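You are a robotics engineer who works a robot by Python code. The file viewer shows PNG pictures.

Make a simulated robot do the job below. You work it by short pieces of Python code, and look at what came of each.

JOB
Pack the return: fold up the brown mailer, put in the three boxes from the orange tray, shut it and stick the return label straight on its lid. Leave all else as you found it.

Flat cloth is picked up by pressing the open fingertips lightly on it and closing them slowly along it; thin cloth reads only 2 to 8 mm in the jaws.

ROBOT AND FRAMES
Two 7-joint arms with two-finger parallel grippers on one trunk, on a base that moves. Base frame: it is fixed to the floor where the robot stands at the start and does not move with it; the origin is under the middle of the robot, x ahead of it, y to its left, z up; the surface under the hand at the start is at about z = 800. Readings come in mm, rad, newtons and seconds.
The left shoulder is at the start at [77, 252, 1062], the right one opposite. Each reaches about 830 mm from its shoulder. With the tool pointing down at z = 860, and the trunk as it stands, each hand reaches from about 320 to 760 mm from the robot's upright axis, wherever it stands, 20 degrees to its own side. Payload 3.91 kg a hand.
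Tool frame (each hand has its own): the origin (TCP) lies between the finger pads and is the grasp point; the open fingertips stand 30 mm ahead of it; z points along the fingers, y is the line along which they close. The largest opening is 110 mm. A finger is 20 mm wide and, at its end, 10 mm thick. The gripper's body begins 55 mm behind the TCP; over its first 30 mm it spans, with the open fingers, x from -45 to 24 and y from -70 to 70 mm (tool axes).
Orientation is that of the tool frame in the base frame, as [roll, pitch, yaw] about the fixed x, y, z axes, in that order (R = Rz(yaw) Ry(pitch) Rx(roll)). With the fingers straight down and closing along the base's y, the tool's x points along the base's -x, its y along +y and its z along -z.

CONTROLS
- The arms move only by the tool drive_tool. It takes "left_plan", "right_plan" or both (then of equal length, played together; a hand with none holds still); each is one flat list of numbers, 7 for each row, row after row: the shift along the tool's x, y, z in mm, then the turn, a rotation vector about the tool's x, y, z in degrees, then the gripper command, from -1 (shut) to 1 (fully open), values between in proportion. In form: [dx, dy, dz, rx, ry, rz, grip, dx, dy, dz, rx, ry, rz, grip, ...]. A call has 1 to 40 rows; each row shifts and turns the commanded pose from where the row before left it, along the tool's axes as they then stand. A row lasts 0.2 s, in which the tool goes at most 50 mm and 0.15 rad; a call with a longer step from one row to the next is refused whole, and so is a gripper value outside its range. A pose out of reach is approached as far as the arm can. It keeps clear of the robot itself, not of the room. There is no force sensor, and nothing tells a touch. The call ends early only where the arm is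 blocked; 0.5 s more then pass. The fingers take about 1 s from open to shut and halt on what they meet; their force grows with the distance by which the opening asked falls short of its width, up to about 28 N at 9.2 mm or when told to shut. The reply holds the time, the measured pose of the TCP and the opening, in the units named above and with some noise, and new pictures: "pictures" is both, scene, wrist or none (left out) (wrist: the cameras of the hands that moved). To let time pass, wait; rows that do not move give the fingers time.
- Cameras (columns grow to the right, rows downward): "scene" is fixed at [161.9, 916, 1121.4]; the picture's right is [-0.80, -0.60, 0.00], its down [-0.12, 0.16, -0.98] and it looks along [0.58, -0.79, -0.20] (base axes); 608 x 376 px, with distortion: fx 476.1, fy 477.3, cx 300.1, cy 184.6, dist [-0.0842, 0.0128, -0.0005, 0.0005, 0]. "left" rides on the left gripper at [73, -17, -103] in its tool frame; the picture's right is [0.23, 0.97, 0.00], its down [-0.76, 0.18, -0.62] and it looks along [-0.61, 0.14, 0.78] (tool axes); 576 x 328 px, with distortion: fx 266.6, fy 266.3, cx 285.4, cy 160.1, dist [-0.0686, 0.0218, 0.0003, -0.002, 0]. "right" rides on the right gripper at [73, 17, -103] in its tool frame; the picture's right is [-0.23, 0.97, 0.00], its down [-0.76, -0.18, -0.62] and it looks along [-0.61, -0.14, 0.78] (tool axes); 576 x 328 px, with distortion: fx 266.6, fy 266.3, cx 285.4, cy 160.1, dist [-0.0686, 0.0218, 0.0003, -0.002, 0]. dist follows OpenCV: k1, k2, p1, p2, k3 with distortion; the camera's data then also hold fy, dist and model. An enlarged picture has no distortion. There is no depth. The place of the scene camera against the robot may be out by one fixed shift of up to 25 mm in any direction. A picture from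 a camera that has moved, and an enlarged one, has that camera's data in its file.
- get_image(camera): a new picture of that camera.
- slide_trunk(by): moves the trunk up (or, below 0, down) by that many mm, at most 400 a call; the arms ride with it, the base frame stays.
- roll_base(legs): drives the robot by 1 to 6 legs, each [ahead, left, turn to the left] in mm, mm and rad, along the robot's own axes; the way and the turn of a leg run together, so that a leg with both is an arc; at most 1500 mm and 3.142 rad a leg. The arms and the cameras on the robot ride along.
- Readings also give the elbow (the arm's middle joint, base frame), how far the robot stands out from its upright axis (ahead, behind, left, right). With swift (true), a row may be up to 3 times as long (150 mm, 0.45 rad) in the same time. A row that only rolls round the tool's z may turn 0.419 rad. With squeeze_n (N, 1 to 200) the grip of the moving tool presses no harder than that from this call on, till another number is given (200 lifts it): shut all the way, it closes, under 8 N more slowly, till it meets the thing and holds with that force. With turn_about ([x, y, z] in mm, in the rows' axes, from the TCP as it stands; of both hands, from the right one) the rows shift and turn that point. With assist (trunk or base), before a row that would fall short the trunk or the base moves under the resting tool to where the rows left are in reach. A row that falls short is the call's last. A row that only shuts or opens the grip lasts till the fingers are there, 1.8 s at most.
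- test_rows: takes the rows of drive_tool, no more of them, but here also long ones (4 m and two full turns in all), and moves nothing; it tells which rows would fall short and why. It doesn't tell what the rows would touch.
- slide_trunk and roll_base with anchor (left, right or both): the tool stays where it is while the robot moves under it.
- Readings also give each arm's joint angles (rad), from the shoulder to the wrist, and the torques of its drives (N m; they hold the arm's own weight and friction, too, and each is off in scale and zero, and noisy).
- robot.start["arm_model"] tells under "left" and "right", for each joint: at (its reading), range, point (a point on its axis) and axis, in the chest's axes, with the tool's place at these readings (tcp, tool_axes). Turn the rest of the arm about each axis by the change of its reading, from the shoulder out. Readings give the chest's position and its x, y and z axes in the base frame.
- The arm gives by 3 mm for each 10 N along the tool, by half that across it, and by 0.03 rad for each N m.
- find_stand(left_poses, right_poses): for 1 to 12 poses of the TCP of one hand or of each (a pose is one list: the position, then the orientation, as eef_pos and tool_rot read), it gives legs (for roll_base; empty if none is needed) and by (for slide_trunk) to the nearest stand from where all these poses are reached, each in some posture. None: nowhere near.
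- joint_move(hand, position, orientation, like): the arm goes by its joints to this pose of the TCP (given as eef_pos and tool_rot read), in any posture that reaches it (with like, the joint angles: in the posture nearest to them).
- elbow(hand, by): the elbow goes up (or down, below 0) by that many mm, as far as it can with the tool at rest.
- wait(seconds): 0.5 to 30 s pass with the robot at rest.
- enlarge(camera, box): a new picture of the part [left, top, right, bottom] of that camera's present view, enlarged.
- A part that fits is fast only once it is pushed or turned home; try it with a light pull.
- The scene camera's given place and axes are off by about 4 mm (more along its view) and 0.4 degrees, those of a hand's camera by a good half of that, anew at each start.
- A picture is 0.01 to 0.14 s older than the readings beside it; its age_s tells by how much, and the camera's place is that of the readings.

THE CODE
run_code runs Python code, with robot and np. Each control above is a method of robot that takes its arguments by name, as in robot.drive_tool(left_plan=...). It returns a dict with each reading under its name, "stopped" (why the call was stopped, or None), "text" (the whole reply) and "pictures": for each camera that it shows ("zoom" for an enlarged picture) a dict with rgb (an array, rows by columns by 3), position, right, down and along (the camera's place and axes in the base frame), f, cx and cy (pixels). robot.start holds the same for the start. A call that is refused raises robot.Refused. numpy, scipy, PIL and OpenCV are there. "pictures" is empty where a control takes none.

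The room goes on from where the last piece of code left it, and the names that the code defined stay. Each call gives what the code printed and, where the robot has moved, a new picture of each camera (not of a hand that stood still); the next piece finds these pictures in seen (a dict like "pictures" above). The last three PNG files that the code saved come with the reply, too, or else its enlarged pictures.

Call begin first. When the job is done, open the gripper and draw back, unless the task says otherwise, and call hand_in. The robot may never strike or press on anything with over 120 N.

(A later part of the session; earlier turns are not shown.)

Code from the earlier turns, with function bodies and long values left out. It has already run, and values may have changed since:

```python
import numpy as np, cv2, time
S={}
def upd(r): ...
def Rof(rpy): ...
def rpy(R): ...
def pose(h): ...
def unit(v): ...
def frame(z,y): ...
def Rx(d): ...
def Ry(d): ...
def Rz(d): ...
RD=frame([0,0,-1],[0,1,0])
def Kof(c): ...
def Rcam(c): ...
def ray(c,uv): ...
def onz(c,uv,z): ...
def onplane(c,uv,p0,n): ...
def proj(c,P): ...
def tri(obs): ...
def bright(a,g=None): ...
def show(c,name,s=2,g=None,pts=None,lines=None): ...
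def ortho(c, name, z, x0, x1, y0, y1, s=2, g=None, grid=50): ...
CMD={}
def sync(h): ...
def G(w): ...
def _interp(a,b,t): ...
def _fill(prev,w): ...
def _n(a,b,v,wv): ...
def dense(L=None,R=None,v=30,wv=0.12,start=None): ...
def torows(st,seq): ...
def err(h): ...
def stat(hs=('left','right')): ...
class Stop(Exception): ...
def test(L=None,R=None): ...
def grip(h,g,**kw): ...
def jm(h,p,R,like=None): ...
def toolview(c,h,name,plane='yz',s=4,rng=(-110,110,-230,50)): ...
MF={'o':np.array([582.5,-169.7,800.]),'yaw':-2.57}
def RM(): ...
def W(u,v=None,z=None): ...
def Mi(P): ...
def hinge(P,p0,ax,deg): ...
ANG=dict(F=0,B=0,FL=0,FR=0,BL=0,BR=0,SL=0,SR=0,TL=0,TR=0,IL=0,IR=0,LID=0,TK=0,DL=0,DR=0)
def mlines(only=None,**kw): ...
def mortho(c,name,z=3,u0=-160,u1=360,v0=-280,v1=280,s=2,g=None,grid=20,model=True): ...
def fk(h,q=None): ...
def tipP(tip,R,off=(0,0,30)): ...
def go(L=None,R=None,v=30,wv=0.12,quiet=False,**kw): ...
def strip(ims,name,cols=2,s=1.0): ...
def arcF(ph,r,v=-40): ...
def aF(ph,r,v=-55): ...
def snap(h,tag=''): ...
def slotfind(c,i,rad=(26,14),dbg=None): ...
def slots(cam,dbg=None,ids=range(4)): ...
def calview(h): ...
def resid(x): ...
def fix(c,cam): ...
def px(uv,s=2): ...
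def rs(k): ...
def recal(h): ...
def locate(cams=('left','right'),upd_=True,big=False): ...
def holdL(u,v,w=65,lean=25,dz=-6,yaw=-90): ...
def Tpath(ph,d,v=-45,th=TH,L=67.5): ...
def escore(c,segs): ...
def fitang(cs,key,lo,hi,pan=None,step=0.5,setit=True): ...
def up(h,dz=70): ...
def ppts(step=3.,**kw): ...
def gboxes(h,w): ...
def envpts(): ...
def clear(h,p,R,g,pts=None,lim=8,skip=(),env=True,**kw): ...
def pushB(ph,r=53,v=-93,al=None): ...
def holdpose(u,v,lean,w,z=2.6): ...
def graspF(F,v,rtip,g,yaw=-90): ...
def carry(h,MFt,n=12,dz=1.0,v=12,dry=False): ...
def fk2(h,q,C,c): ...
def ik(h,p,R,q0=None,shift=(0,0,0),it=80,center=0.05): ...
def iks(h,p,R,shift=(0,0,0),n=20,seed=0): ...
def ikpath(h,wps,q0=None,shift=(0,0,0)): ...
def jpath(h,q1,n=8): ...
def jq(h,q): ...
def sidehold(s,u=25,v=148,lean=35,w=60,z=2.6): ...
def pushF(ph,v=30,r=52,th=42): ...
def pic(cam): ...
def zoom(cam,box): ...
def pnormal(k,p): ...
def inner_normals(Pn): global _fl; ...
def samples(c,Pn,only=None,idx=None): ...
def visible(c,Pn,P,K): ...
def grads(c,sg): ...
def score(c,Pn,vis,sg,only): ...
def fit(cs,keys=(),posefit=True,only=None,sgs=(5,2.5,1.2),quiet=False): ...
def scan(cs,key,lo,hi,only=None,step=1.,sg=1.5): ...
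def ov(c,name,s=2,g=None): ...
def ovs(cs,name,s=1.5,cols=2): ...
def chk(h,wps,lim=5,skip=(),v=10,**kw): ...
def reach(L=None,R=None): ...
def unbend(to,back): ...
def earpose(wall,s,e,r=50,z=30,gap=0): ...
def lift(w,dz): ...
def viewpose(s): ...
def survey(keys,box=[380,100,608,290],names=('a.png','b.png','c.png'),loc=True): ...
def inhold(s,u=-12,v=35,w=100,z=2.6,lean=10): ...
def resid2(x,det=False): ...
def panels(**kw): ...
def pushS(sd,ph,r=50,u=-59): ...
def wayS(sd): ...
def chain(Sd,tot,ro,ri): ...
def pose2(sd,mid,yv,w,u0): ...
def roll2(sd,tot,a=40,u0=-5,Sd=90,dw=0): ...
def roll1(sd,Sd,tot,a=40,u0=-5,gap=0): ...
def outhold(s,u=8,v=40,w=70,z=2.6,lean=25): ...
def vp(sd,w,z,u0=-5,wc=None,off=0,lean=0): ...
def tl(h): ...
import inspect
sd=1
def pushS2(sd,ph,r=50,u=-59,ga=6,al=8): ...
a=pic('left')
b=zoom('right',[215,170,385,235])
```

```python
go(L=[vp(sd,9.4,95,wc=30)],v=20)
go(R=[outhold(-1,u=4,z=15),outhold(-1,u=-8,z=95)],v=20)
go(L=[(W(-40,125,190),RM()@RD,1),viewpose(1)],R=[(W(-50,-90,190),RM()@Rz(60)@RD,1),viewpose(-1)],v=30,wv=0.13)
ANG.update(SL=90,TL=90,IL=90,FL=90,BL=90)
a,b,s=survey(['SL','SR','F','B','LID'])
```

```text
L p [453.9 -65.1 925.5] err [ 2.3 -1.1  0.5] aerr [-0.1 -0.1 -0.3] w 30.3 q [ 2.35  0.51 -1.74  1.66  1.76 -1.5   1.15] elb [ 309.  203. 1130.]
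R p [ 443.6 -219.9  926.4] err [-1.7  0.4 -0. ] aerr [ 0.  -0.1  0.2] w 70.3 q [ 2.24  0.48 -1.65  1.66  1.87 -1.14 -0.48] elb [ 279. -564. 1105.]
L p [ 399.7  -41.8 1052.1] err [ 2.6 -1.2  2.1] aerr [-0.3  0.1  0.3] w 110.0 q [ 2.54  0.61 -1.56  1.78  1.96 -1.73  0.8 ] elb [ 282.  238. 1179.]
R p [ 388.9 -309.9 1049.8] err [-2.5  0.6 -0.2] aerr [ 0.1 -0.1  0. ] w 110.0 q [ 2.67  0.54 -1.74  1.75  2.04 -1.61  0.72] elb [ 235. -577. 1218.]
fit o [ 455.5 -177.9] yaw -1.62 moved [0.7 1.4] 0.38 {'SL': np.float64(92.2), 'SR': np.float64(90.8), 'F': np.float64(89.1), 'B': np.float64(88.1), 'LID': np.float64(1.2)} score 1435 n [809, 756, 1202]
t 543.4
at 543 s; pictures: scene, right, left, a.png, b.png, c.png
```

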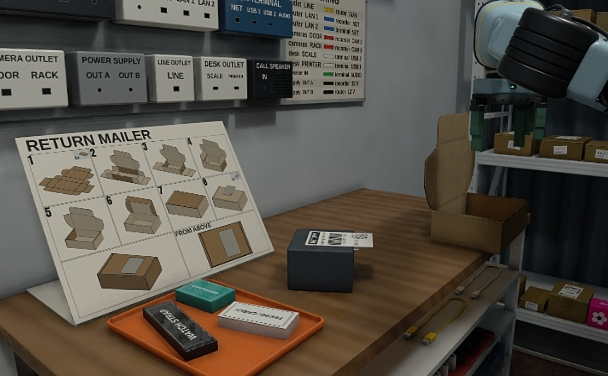

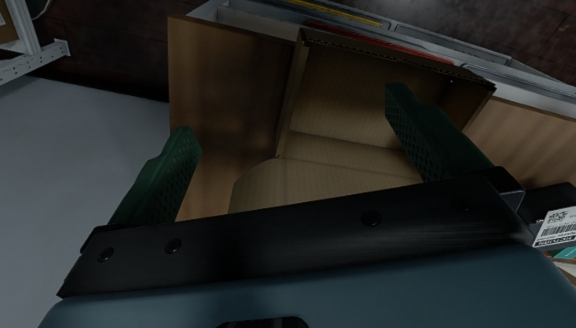

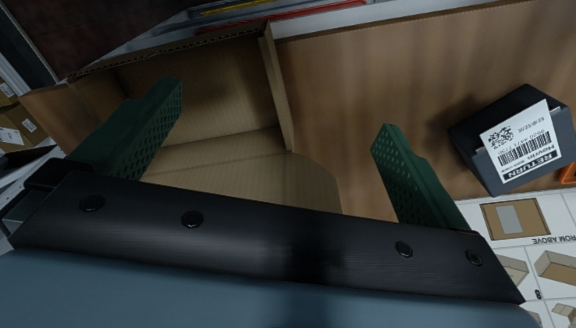

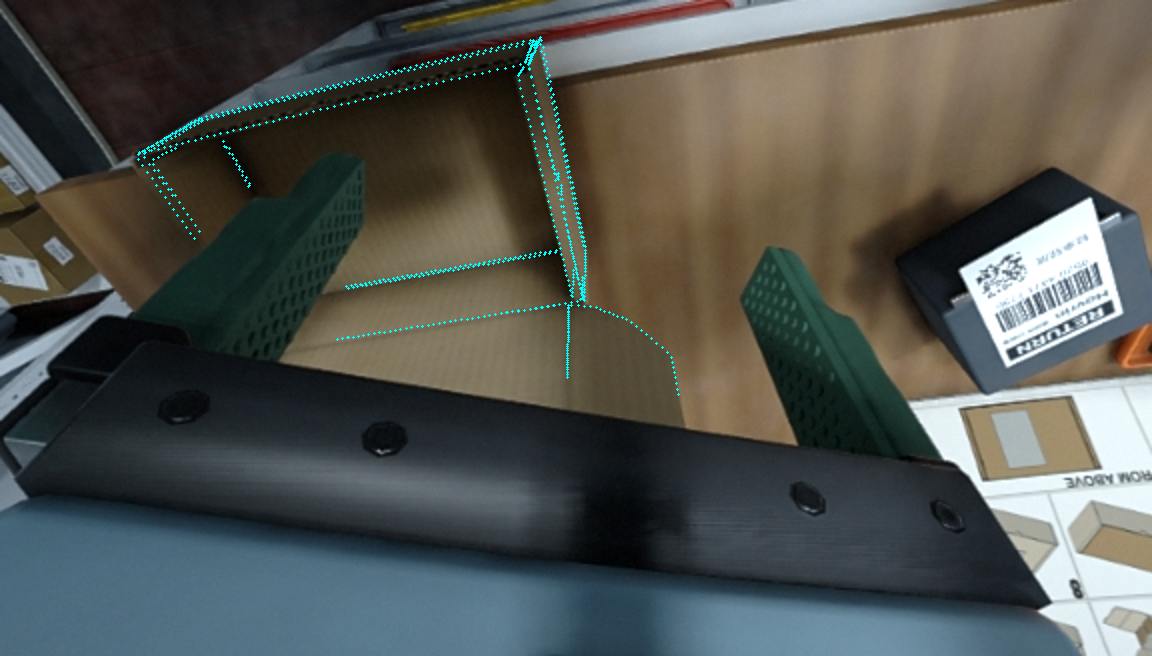

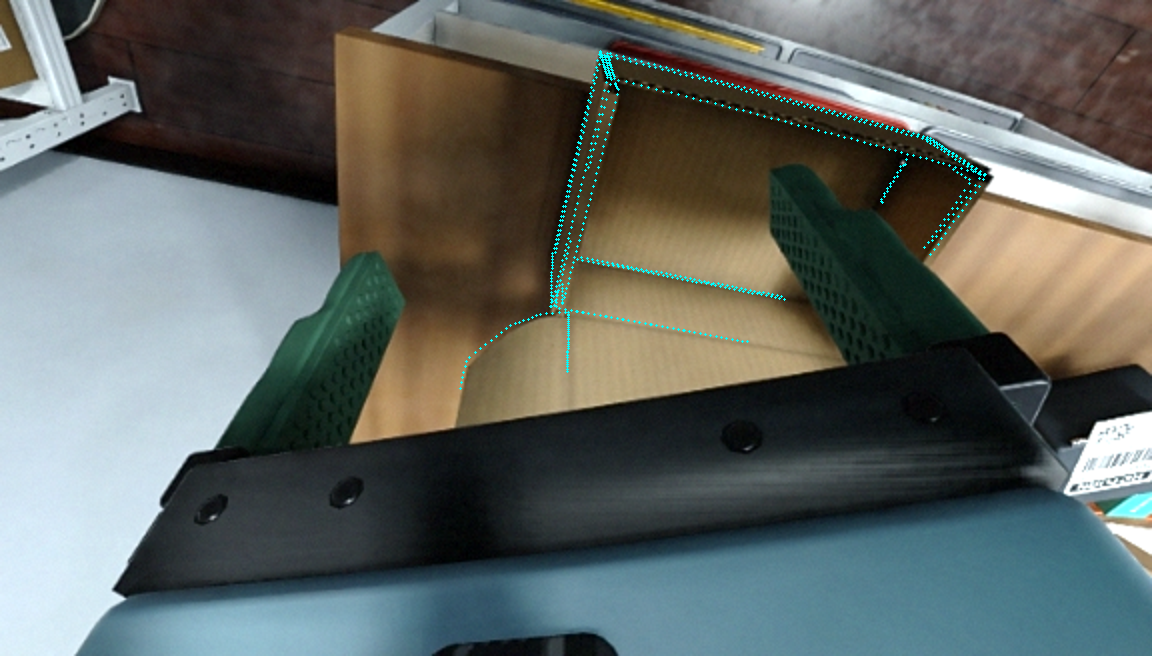

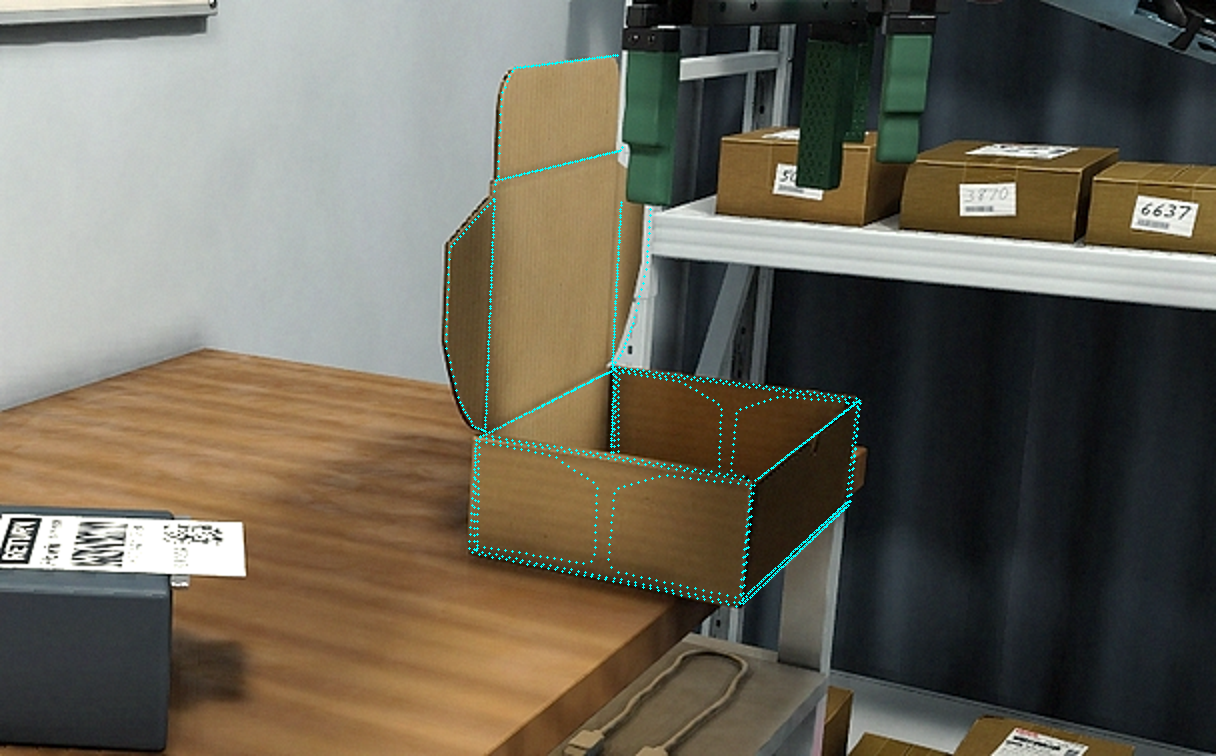

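```python
show(zoom('scene',[40,160,200,260]),'a.png'); show(zoom('scene',[150,130,280,280]),'b.png'); show(zoom('scene',[100,260,330,376]),'c.png')
```

```text
at 543 s; pictures: a.png, b.png, c.png
```

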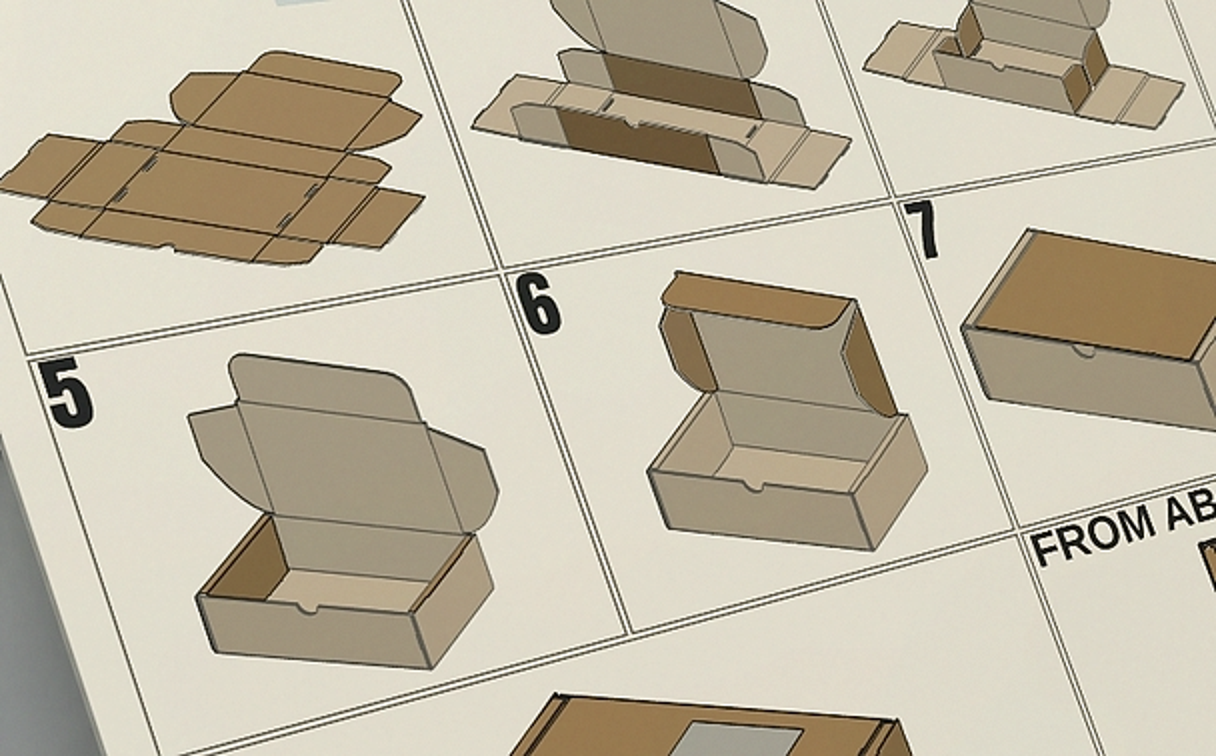

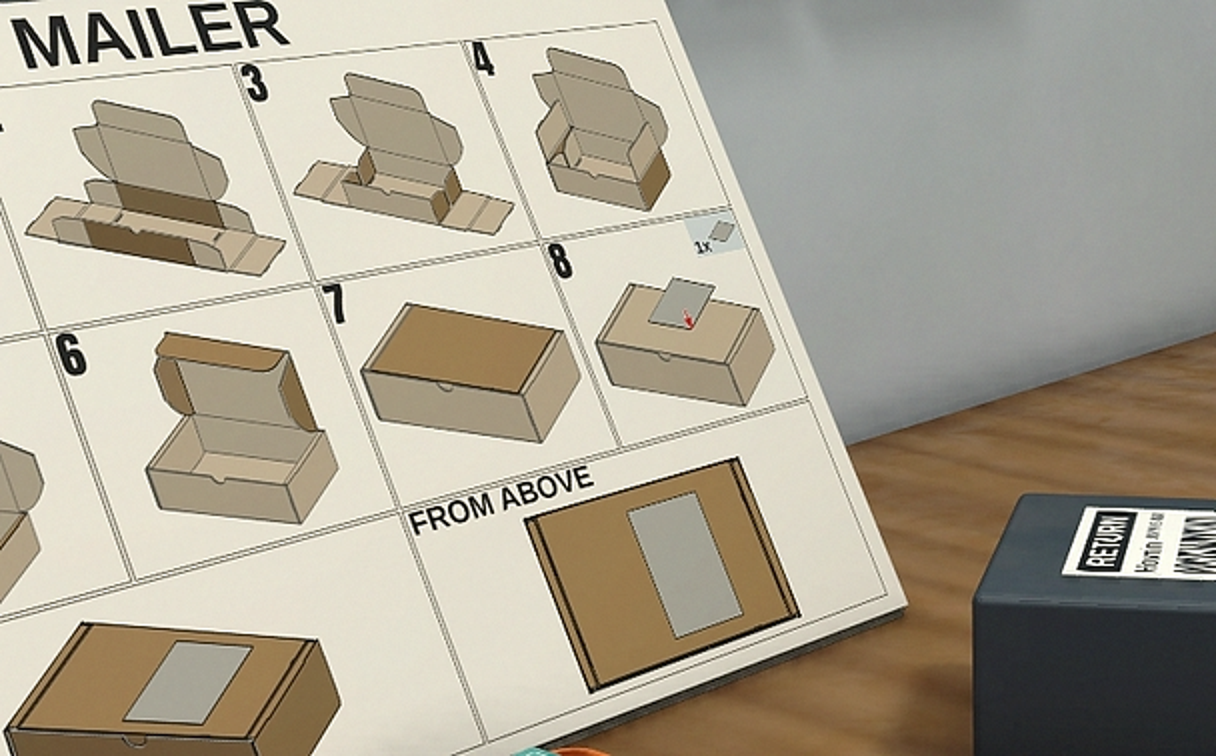

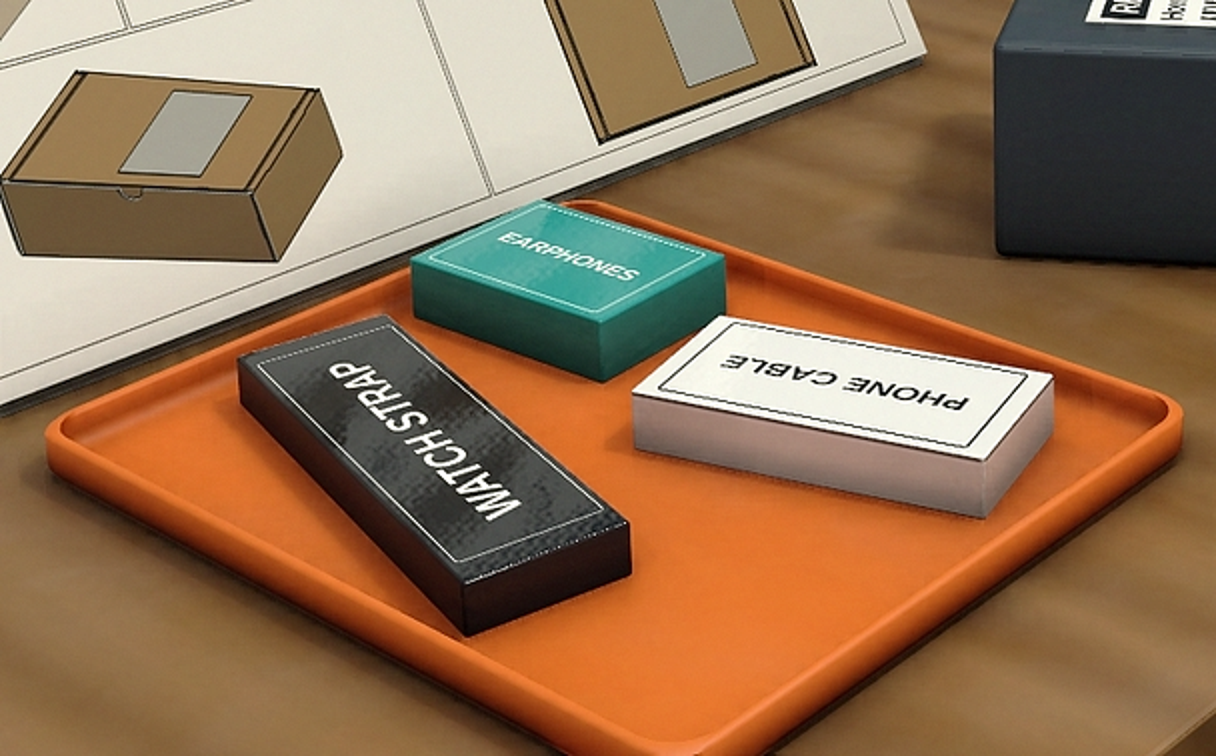

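```python
ANG.update(SL=90,SR=90)
g0=graspF(89,45,110,G(30)); g1=graspF(89,45,30,G(30))
wp=[(W(-70,70,180),RM()@Rz(-70)@RD,G(30)),g0,g1]
chk('left',wp); print(reach(L=wp))
T=dict(o=np.array([512.,-42,800]),yaw=-1.5)
go(L=wp[:2],v=30,wv=0.13); go(L=wp[2:],v=15)
a=pic('left'); ov(a,'a.png')
print({k:np.round(v,1).tolist() for k,v in panels(F=0,B=0,FL=0,FR=0,BL=0,BR=0,SL=0,SR=0,TL=0,TR=0,IL=0,IR=0,LID=0).items() if k in('LID','TK','DL','B')})
```

```text
chk left {}
True
L p [ 380.5 -130.4  941.2] err [ 0.2  0.4 -0.1] aerr [-0.2  0.1 -0.1] w 30.4 q [ 2.32  0.41 -1.57  1.85  1.74 -1.59 -0.11] elb [ 322.  174. 1117.]
L p [ 382.9 -131.8  861. ] err [ 1.2 -1.  -0.3] aerr [-0.2  0.2  0.1] w 30.4 q [ 2.19  0.4  -1.67  1.86  1.58 -1.48 -0.1 ] elb [ 331.  175. 1078.]
{'B': [[73.3, -113.0, 2.6], [140.7, -113.0, 2.6], [140.7, 113.0, 2.6], [73.3, 113.0, 2.6]], 'LID': [[140.7, -104.6, 2.6], [286.7, -104.6, 2.6], [286.7, 104.6, 2.6], [140.7, 104.6, 2.6]], 'TK': [[286.7, -100.6, 2.6], [334.0, -100.6, 2.6], [348.0, -85.5, 2.6], [348.0, 85.5, 2.6], [334.0, 100.6, 2.6], [286.7, 100.6, 2.6]], 'DL': [[143.0, 104.6, 2.6], [149.0, 121.7, 2.6], [168.0, 142.9, 2.6], [203.0, 163.5, 2.6], [256.0, 163.5, 2.6], [277.0, 104.6, 2.6]]}
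at 548 s; pictures: scene, left, a.png
```

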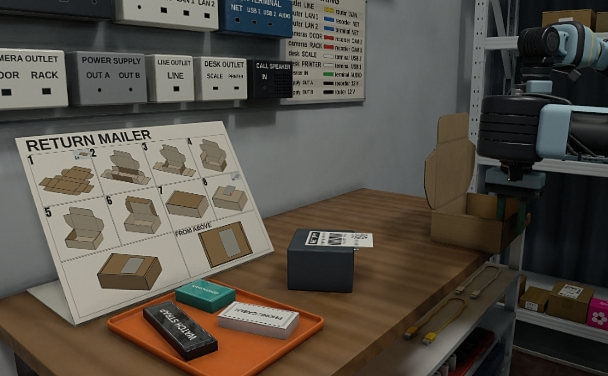

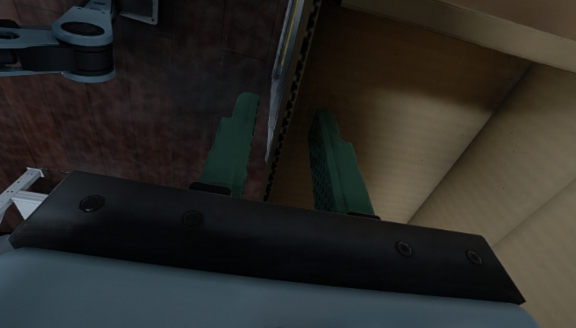

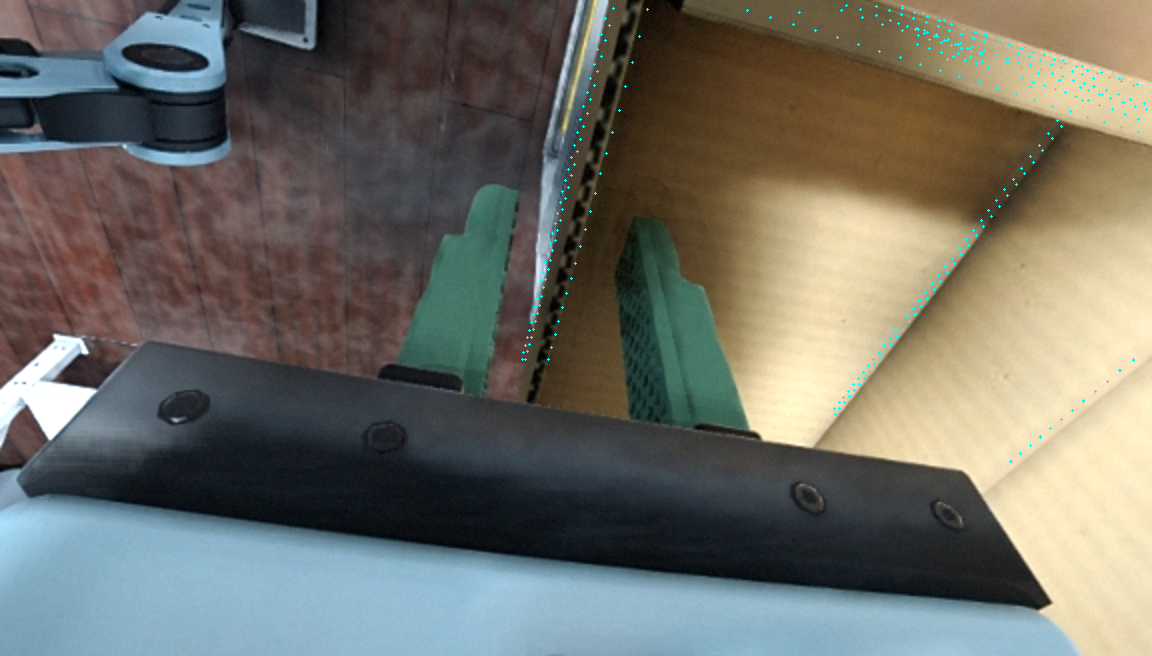

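```python
grip('left',-1)
carry('left',T,dry=True)
carry('left',T,v=12)
grip('left',G(30)); up('left',90)
# back to the view poses (right hand keeps to the robot's side)
go(L=[viewpose(1)],R=[viewpose(-1)],v=30,wv=0.13)
a,b,s=survey(['F','B','LID'],box=[340,90,608,300])
```

```text
L p [ 382.1 -131.4  862.2] err [ 0.4 -0.6  0.9] aerr [-0.2  0.2  0.1] w 2.6 q [ 2.19  0.4  -1.67  1.86  1.58 -1.48 -0.1 ] elb [ 326.  168. 1076.]
every row is in reach
L p [439.9   3.  862.6] err [ 1.7 -1.9  1.3] aerr [-0.2 -0.2 -0.1] w 2.6 q [ 2.2   0.73 -1.69  1.83  1.58 -1.48 -0.45] elb [ 282.  270. 1074.]
L p [439.8   3.2 862.4] err [ 1.6 -1.7  1.1] aerr [-0.2 -0.2 -0.1] w 29.7 q [ 2.2   0.73 -1.69  1.83  1.58 -1.48 -0.45] elb [ 282.  270. 1074.]
L p [ 456.8   93.3 1050.3] err [ 1.2 -1.2  0.3] aerr [-0.2  0.3 -0.2] w 109.6 q [ 2.53  0.83 -1.62  1.62  1.86 -1.81  0.4 ] elb [ 244.  301. 1158.]
R p [ 446.4 -174.6 1050.8] err [-2.1  0.8  0.8] aerr [ 0.1 -0.1  0.2] w 110.0 q [ 2.6   0.09 -1.72  1.25  2.04 -1.62  0.68] elb [ 283. -436. 1212.]
fit o [511.3 -37.5] yaw -1.72 moved [-0.2  2. ] 0.58 {'F': np.float64(91.6), 'B': np.float64(88.1), 'LID': np.float64(-0.5)} score 1307 n [751, 772, 1246]
t 558.7
at 559 s; pictures: scene, right, left, a.png, b.png, c.png
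```

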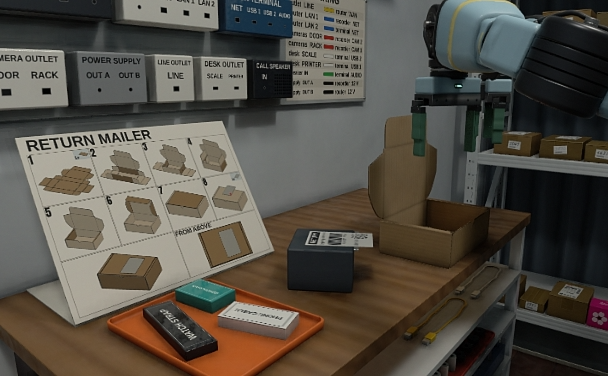

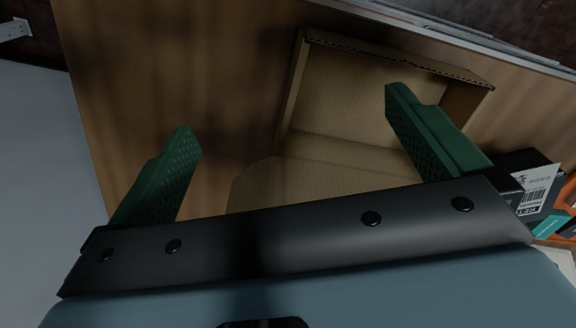

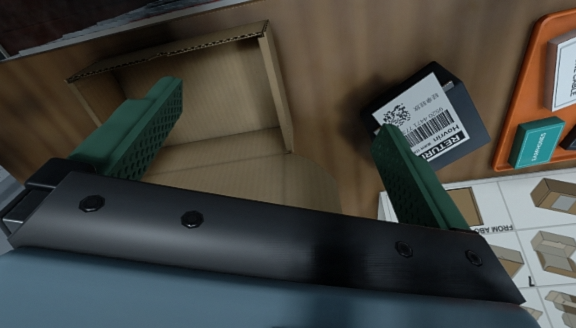

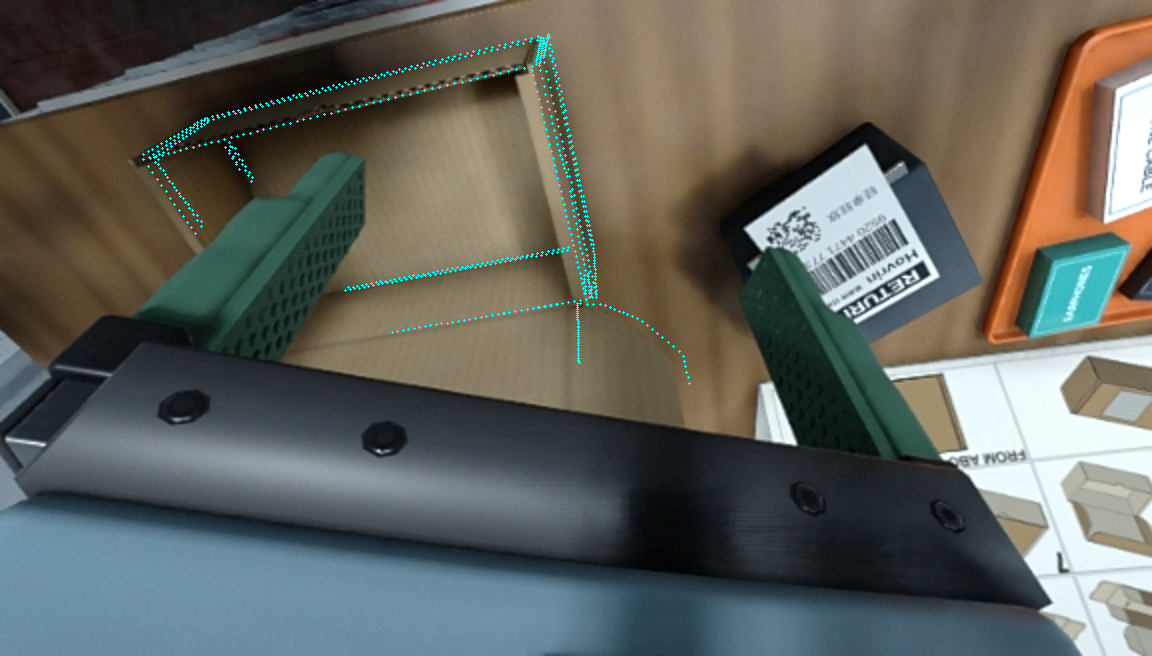

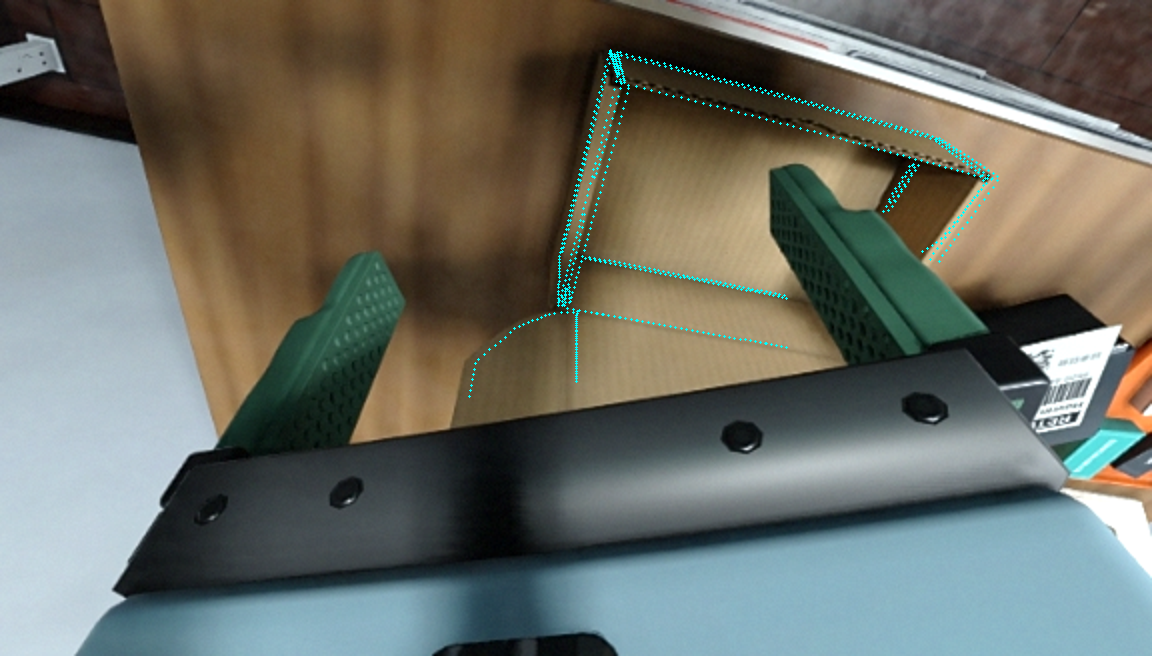

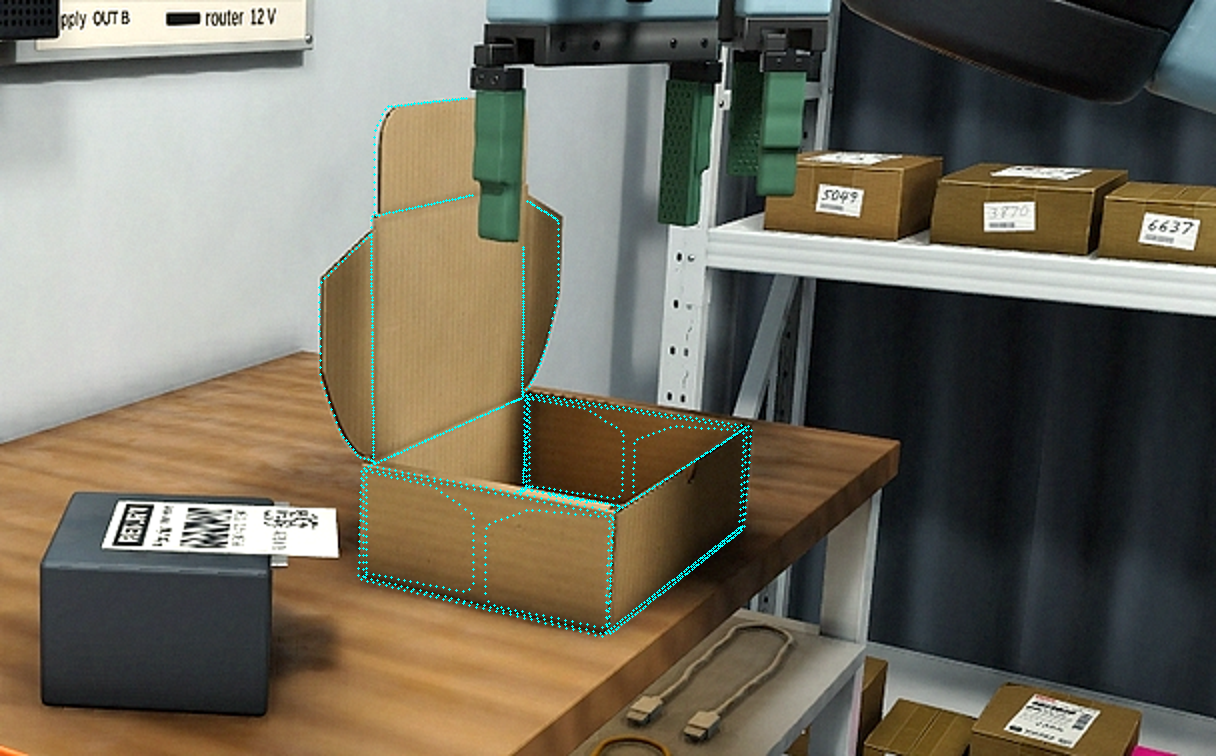

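```python
ANG.update(F=89.3,B=88.2,LID=0.5)
for cs in ([a,b],[a],[b],[s],[a,b,s]):
    MF.update(o=np.array([513.,-43.5,800]),yaw=-1.6); fit(cs,[],sgs=(2,1.2))
MF.update(o=np.array([513.,-43.5,800]),yaw=-1.6); fit([a,b],[],sgs=(2,1.2))
ov(a,'a.png');ov(b,'b.png');ov(s,'c.png')
```

```text
fit o [510.6 -44.1] yaw -1.54 moved [-2.4 -0.6] 0.06 {} score 802 n [766, 801]
fit o [510.8 -45.1] yaw -1.82 moved [-2.2 -1.6] -0.22 {} score 403 n [763]
fit o [510.2 -42.6] yaw -1.47 moved [-2.8  0.9] 0.13 {} score 426 n [798]
fit o [514.9 -41.5] yaw -1.5 moved [1.9 2. ] 0.1 {} score 594 n [1243]
fit o [511.6 -43.4] yaw -1.76 moved [-1.4  0.1] -0.16 {} score 1326 n [760, 799, 1265]
fit o [510.6 -44.1] yaw -1.54 moved [-2.4 -0.6] 0.06 {} score 802 n [766, 801]
at 559 s; pictures: a.png, b.png, c.png
```

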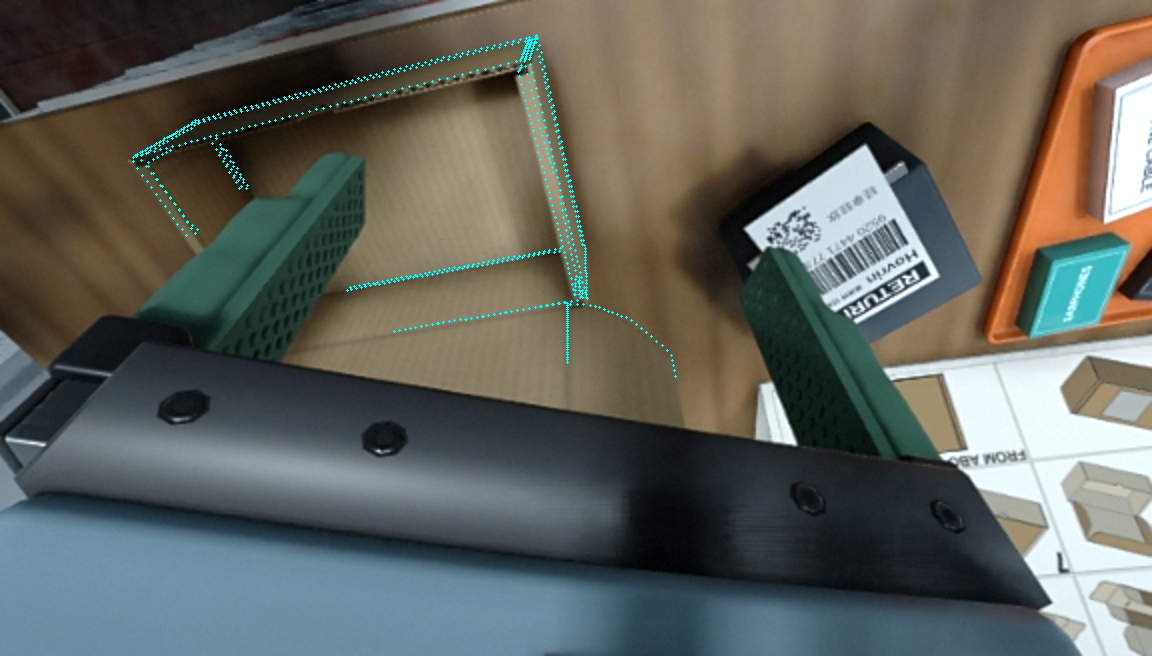

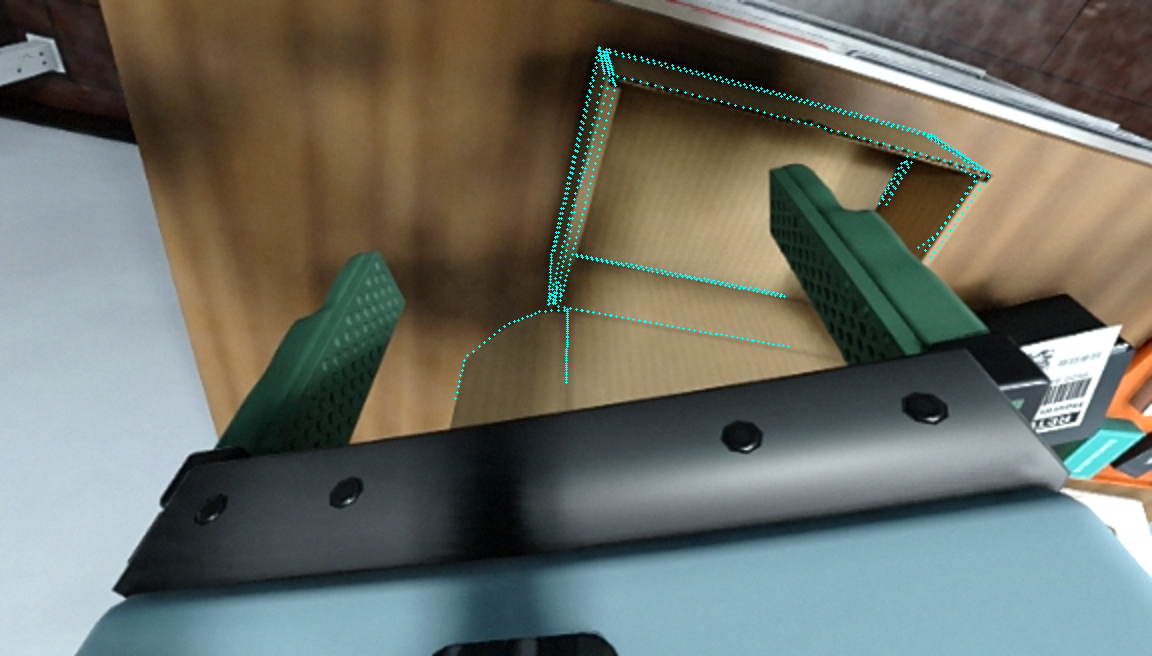

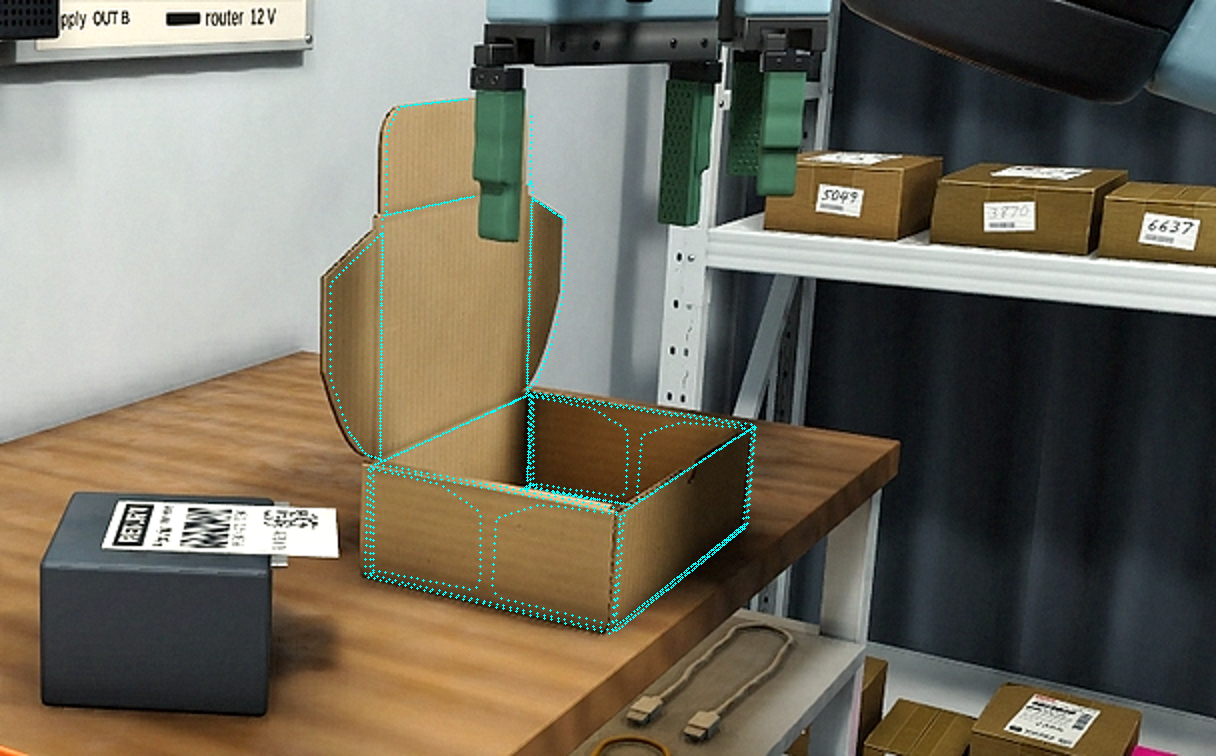

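```python
MF.update(o=np.array([513.3,-42.8,800]),yaw=-1.55)
def base(): return np.array(S['robot x, y, heading'],float)
def rel(x,y,z):
    b=base(); return np.array([b[0],b[1],0])+Rz(np.degrees(b[2]))@np.array([x,y,z],float)
def roll_to(x,y,hd=0.0,**kw):
    b=base(); d=Rz(-np.degrees(b[2]))@np.array([x-b[0],y-b[1],0]); legs=[]
    legs.append([float(d[0]),float(d[1]),0.0])
    if abs(hd-b[2])>0.015: legs.append([0,0,float(hd-b[2])])
    r=upd(robot.roll_base(legs=legs,**kw)); print(r['stopped'],base())
    for h in ('left','right'):
        g=CMD[h][2]; sync(h); recal(h); CMD[h][2]=g
    stat(['left','right'])
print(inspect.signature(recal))
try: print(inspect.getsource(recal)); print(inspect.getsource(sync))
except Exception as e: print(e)
wl=[(rel(400,280,1040),RD,1)]; wr=[(rel(375,-330,1030),RD,1)]
if reach(L=wl,R=wr): go(L=wl,R=wr,v=35)
```

```text
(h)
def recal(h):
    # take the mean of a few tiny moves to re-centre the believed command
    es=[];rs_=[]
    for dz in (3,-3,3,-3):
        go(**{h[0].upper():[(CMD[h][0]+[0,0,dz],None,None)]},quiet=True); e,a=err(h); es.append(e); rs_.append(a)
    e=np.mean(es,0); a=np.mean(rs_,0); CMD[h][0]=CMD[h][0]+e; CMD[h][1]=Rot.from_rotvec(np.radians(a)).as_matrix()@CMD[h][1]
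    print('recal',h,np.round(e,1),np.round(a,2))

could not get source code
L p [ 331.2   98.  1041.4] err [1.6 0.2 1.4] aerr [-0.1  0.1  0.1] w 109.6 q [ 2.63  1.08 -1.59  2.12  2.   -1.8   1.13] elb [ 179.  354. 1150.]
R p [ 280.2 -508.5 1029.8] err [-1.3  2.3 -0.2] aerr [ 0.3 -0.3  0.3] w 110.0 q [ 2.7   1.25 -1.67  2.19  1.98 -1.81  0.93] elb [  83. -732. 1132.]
at 562 s; pictures: scene, right, left
```

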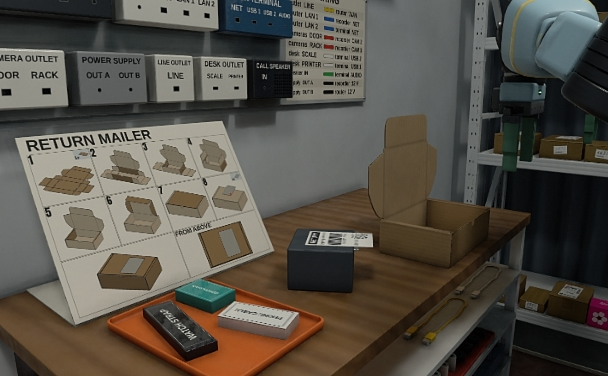

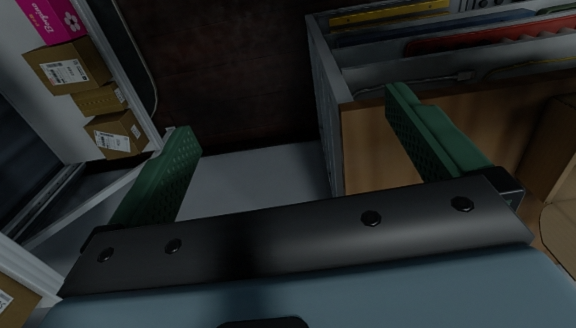

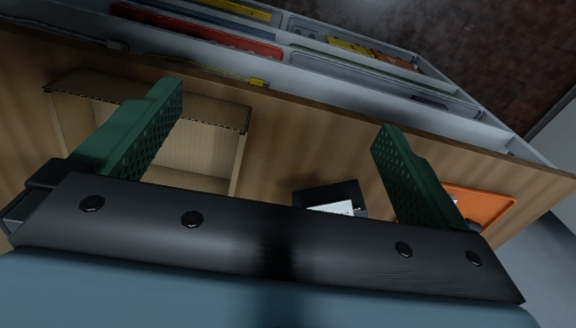

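```python
roll_to(20,130,-0.04)
print(S['stands out'])
Rv=RM()@Rz(0)@RD
wl=[(np.array([560.,490,1030]),Rz(0)@Ry(-12)@RD,1)]
if reach(L=wl): go(L=wl,v=35)
t1=pic('left'); show(t1,'a.png'); ts=zoom('scene',[100,260,330,376]); show(ts,'b.png')
```

```text
None [ 18.8  127.2   -0.05]
recal left [-0.7 -1.9  0.4] [ 0.06 -0.   -0.06]
recal right [-0.1  0.2 -1. ] [-0.03 -0.01 -0.  ]
L p [ 435.8  393.  1041.8] err [-0.3  0.8  0.3] aerr [ 0.  -0.  -0.1] w 109.6 q [ 2.63  1.08 -1.59  2.11  2.   -1.8   1.13] elb [ 286.  649. 1150.]
R p [ 381.3 -213.  1028.7] err [-0.4  0.7  0.3] aerr [0. 0. 0.] w 110.0 q [ 2.69  1.25 -1.67  2.19  1.98 -1.81  0.93] elb [ 184. -434. 1136.]
[452.0, 311.0, 597.0, 626.0]
L p [ 560.   491.2 1031.2] err [0.  1.2 1.2] aerr [-0.1  0.2 -0.1] w 109.6 q [ 2.52  1.14 -1.61  1.77  1.66 -1.68  0.68] elb [ 280.  659. 1125.]
at 571 s; pictures: scene, right, left, a.png, b.png
```

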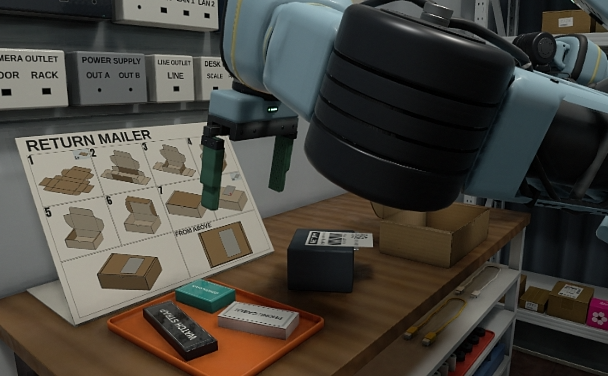

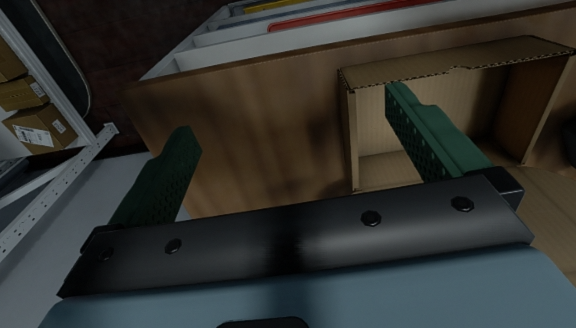

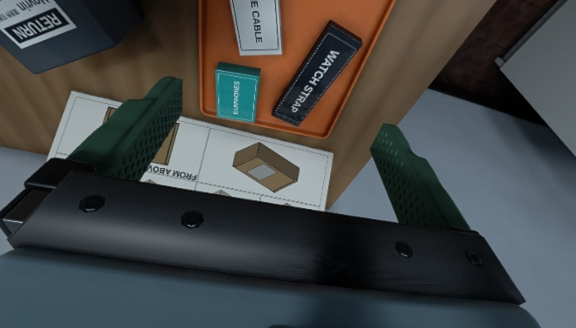

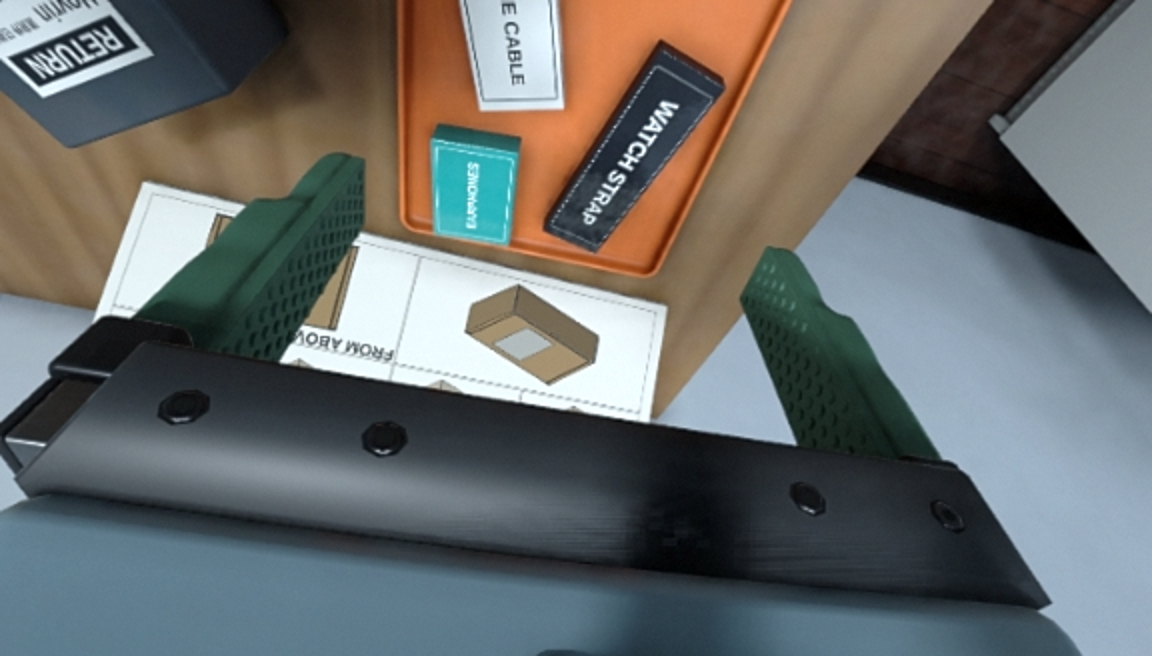

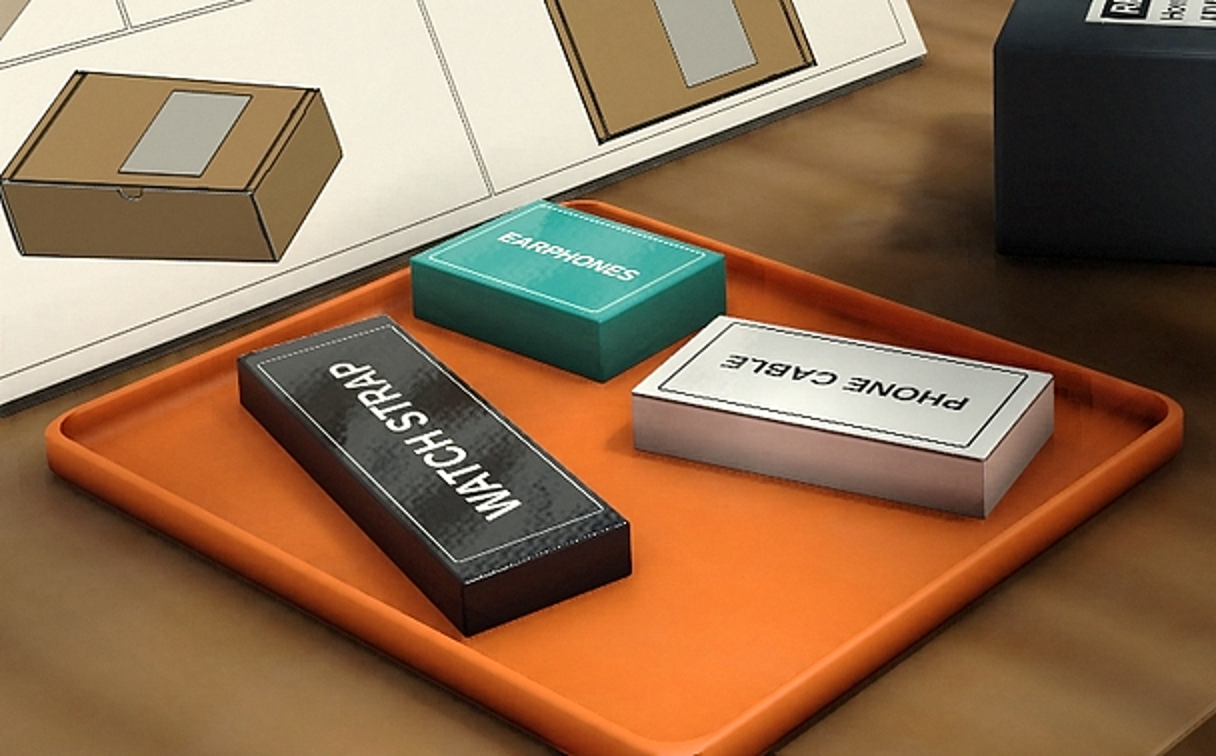

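```python
wl=[(np.array([570.,480,1000]),Ry(6)@RD,1)]
if reach(L=wl): go(L=wl,v=35)
t2=zoom('left',[160,0,420,200]); show(t2,'a.png'); print(t2['rgb'].shape, ts['rgb'].shape)
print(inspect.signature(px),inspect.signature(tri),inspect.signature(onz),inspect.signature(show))
ortho(t2,'b.png',825,500,790,370,620,s=4,grid=20)
```

```text
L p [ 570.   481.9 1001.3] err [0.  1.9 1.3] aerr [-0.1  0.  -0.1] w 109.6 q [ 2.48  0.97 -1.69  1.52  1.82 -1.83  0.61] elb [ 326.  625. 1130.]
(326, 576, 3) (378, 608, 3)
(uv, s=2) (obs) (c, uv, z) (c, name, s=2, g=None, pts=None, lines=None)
at 572 s; pictures: scene, left, a.png, b.png
```

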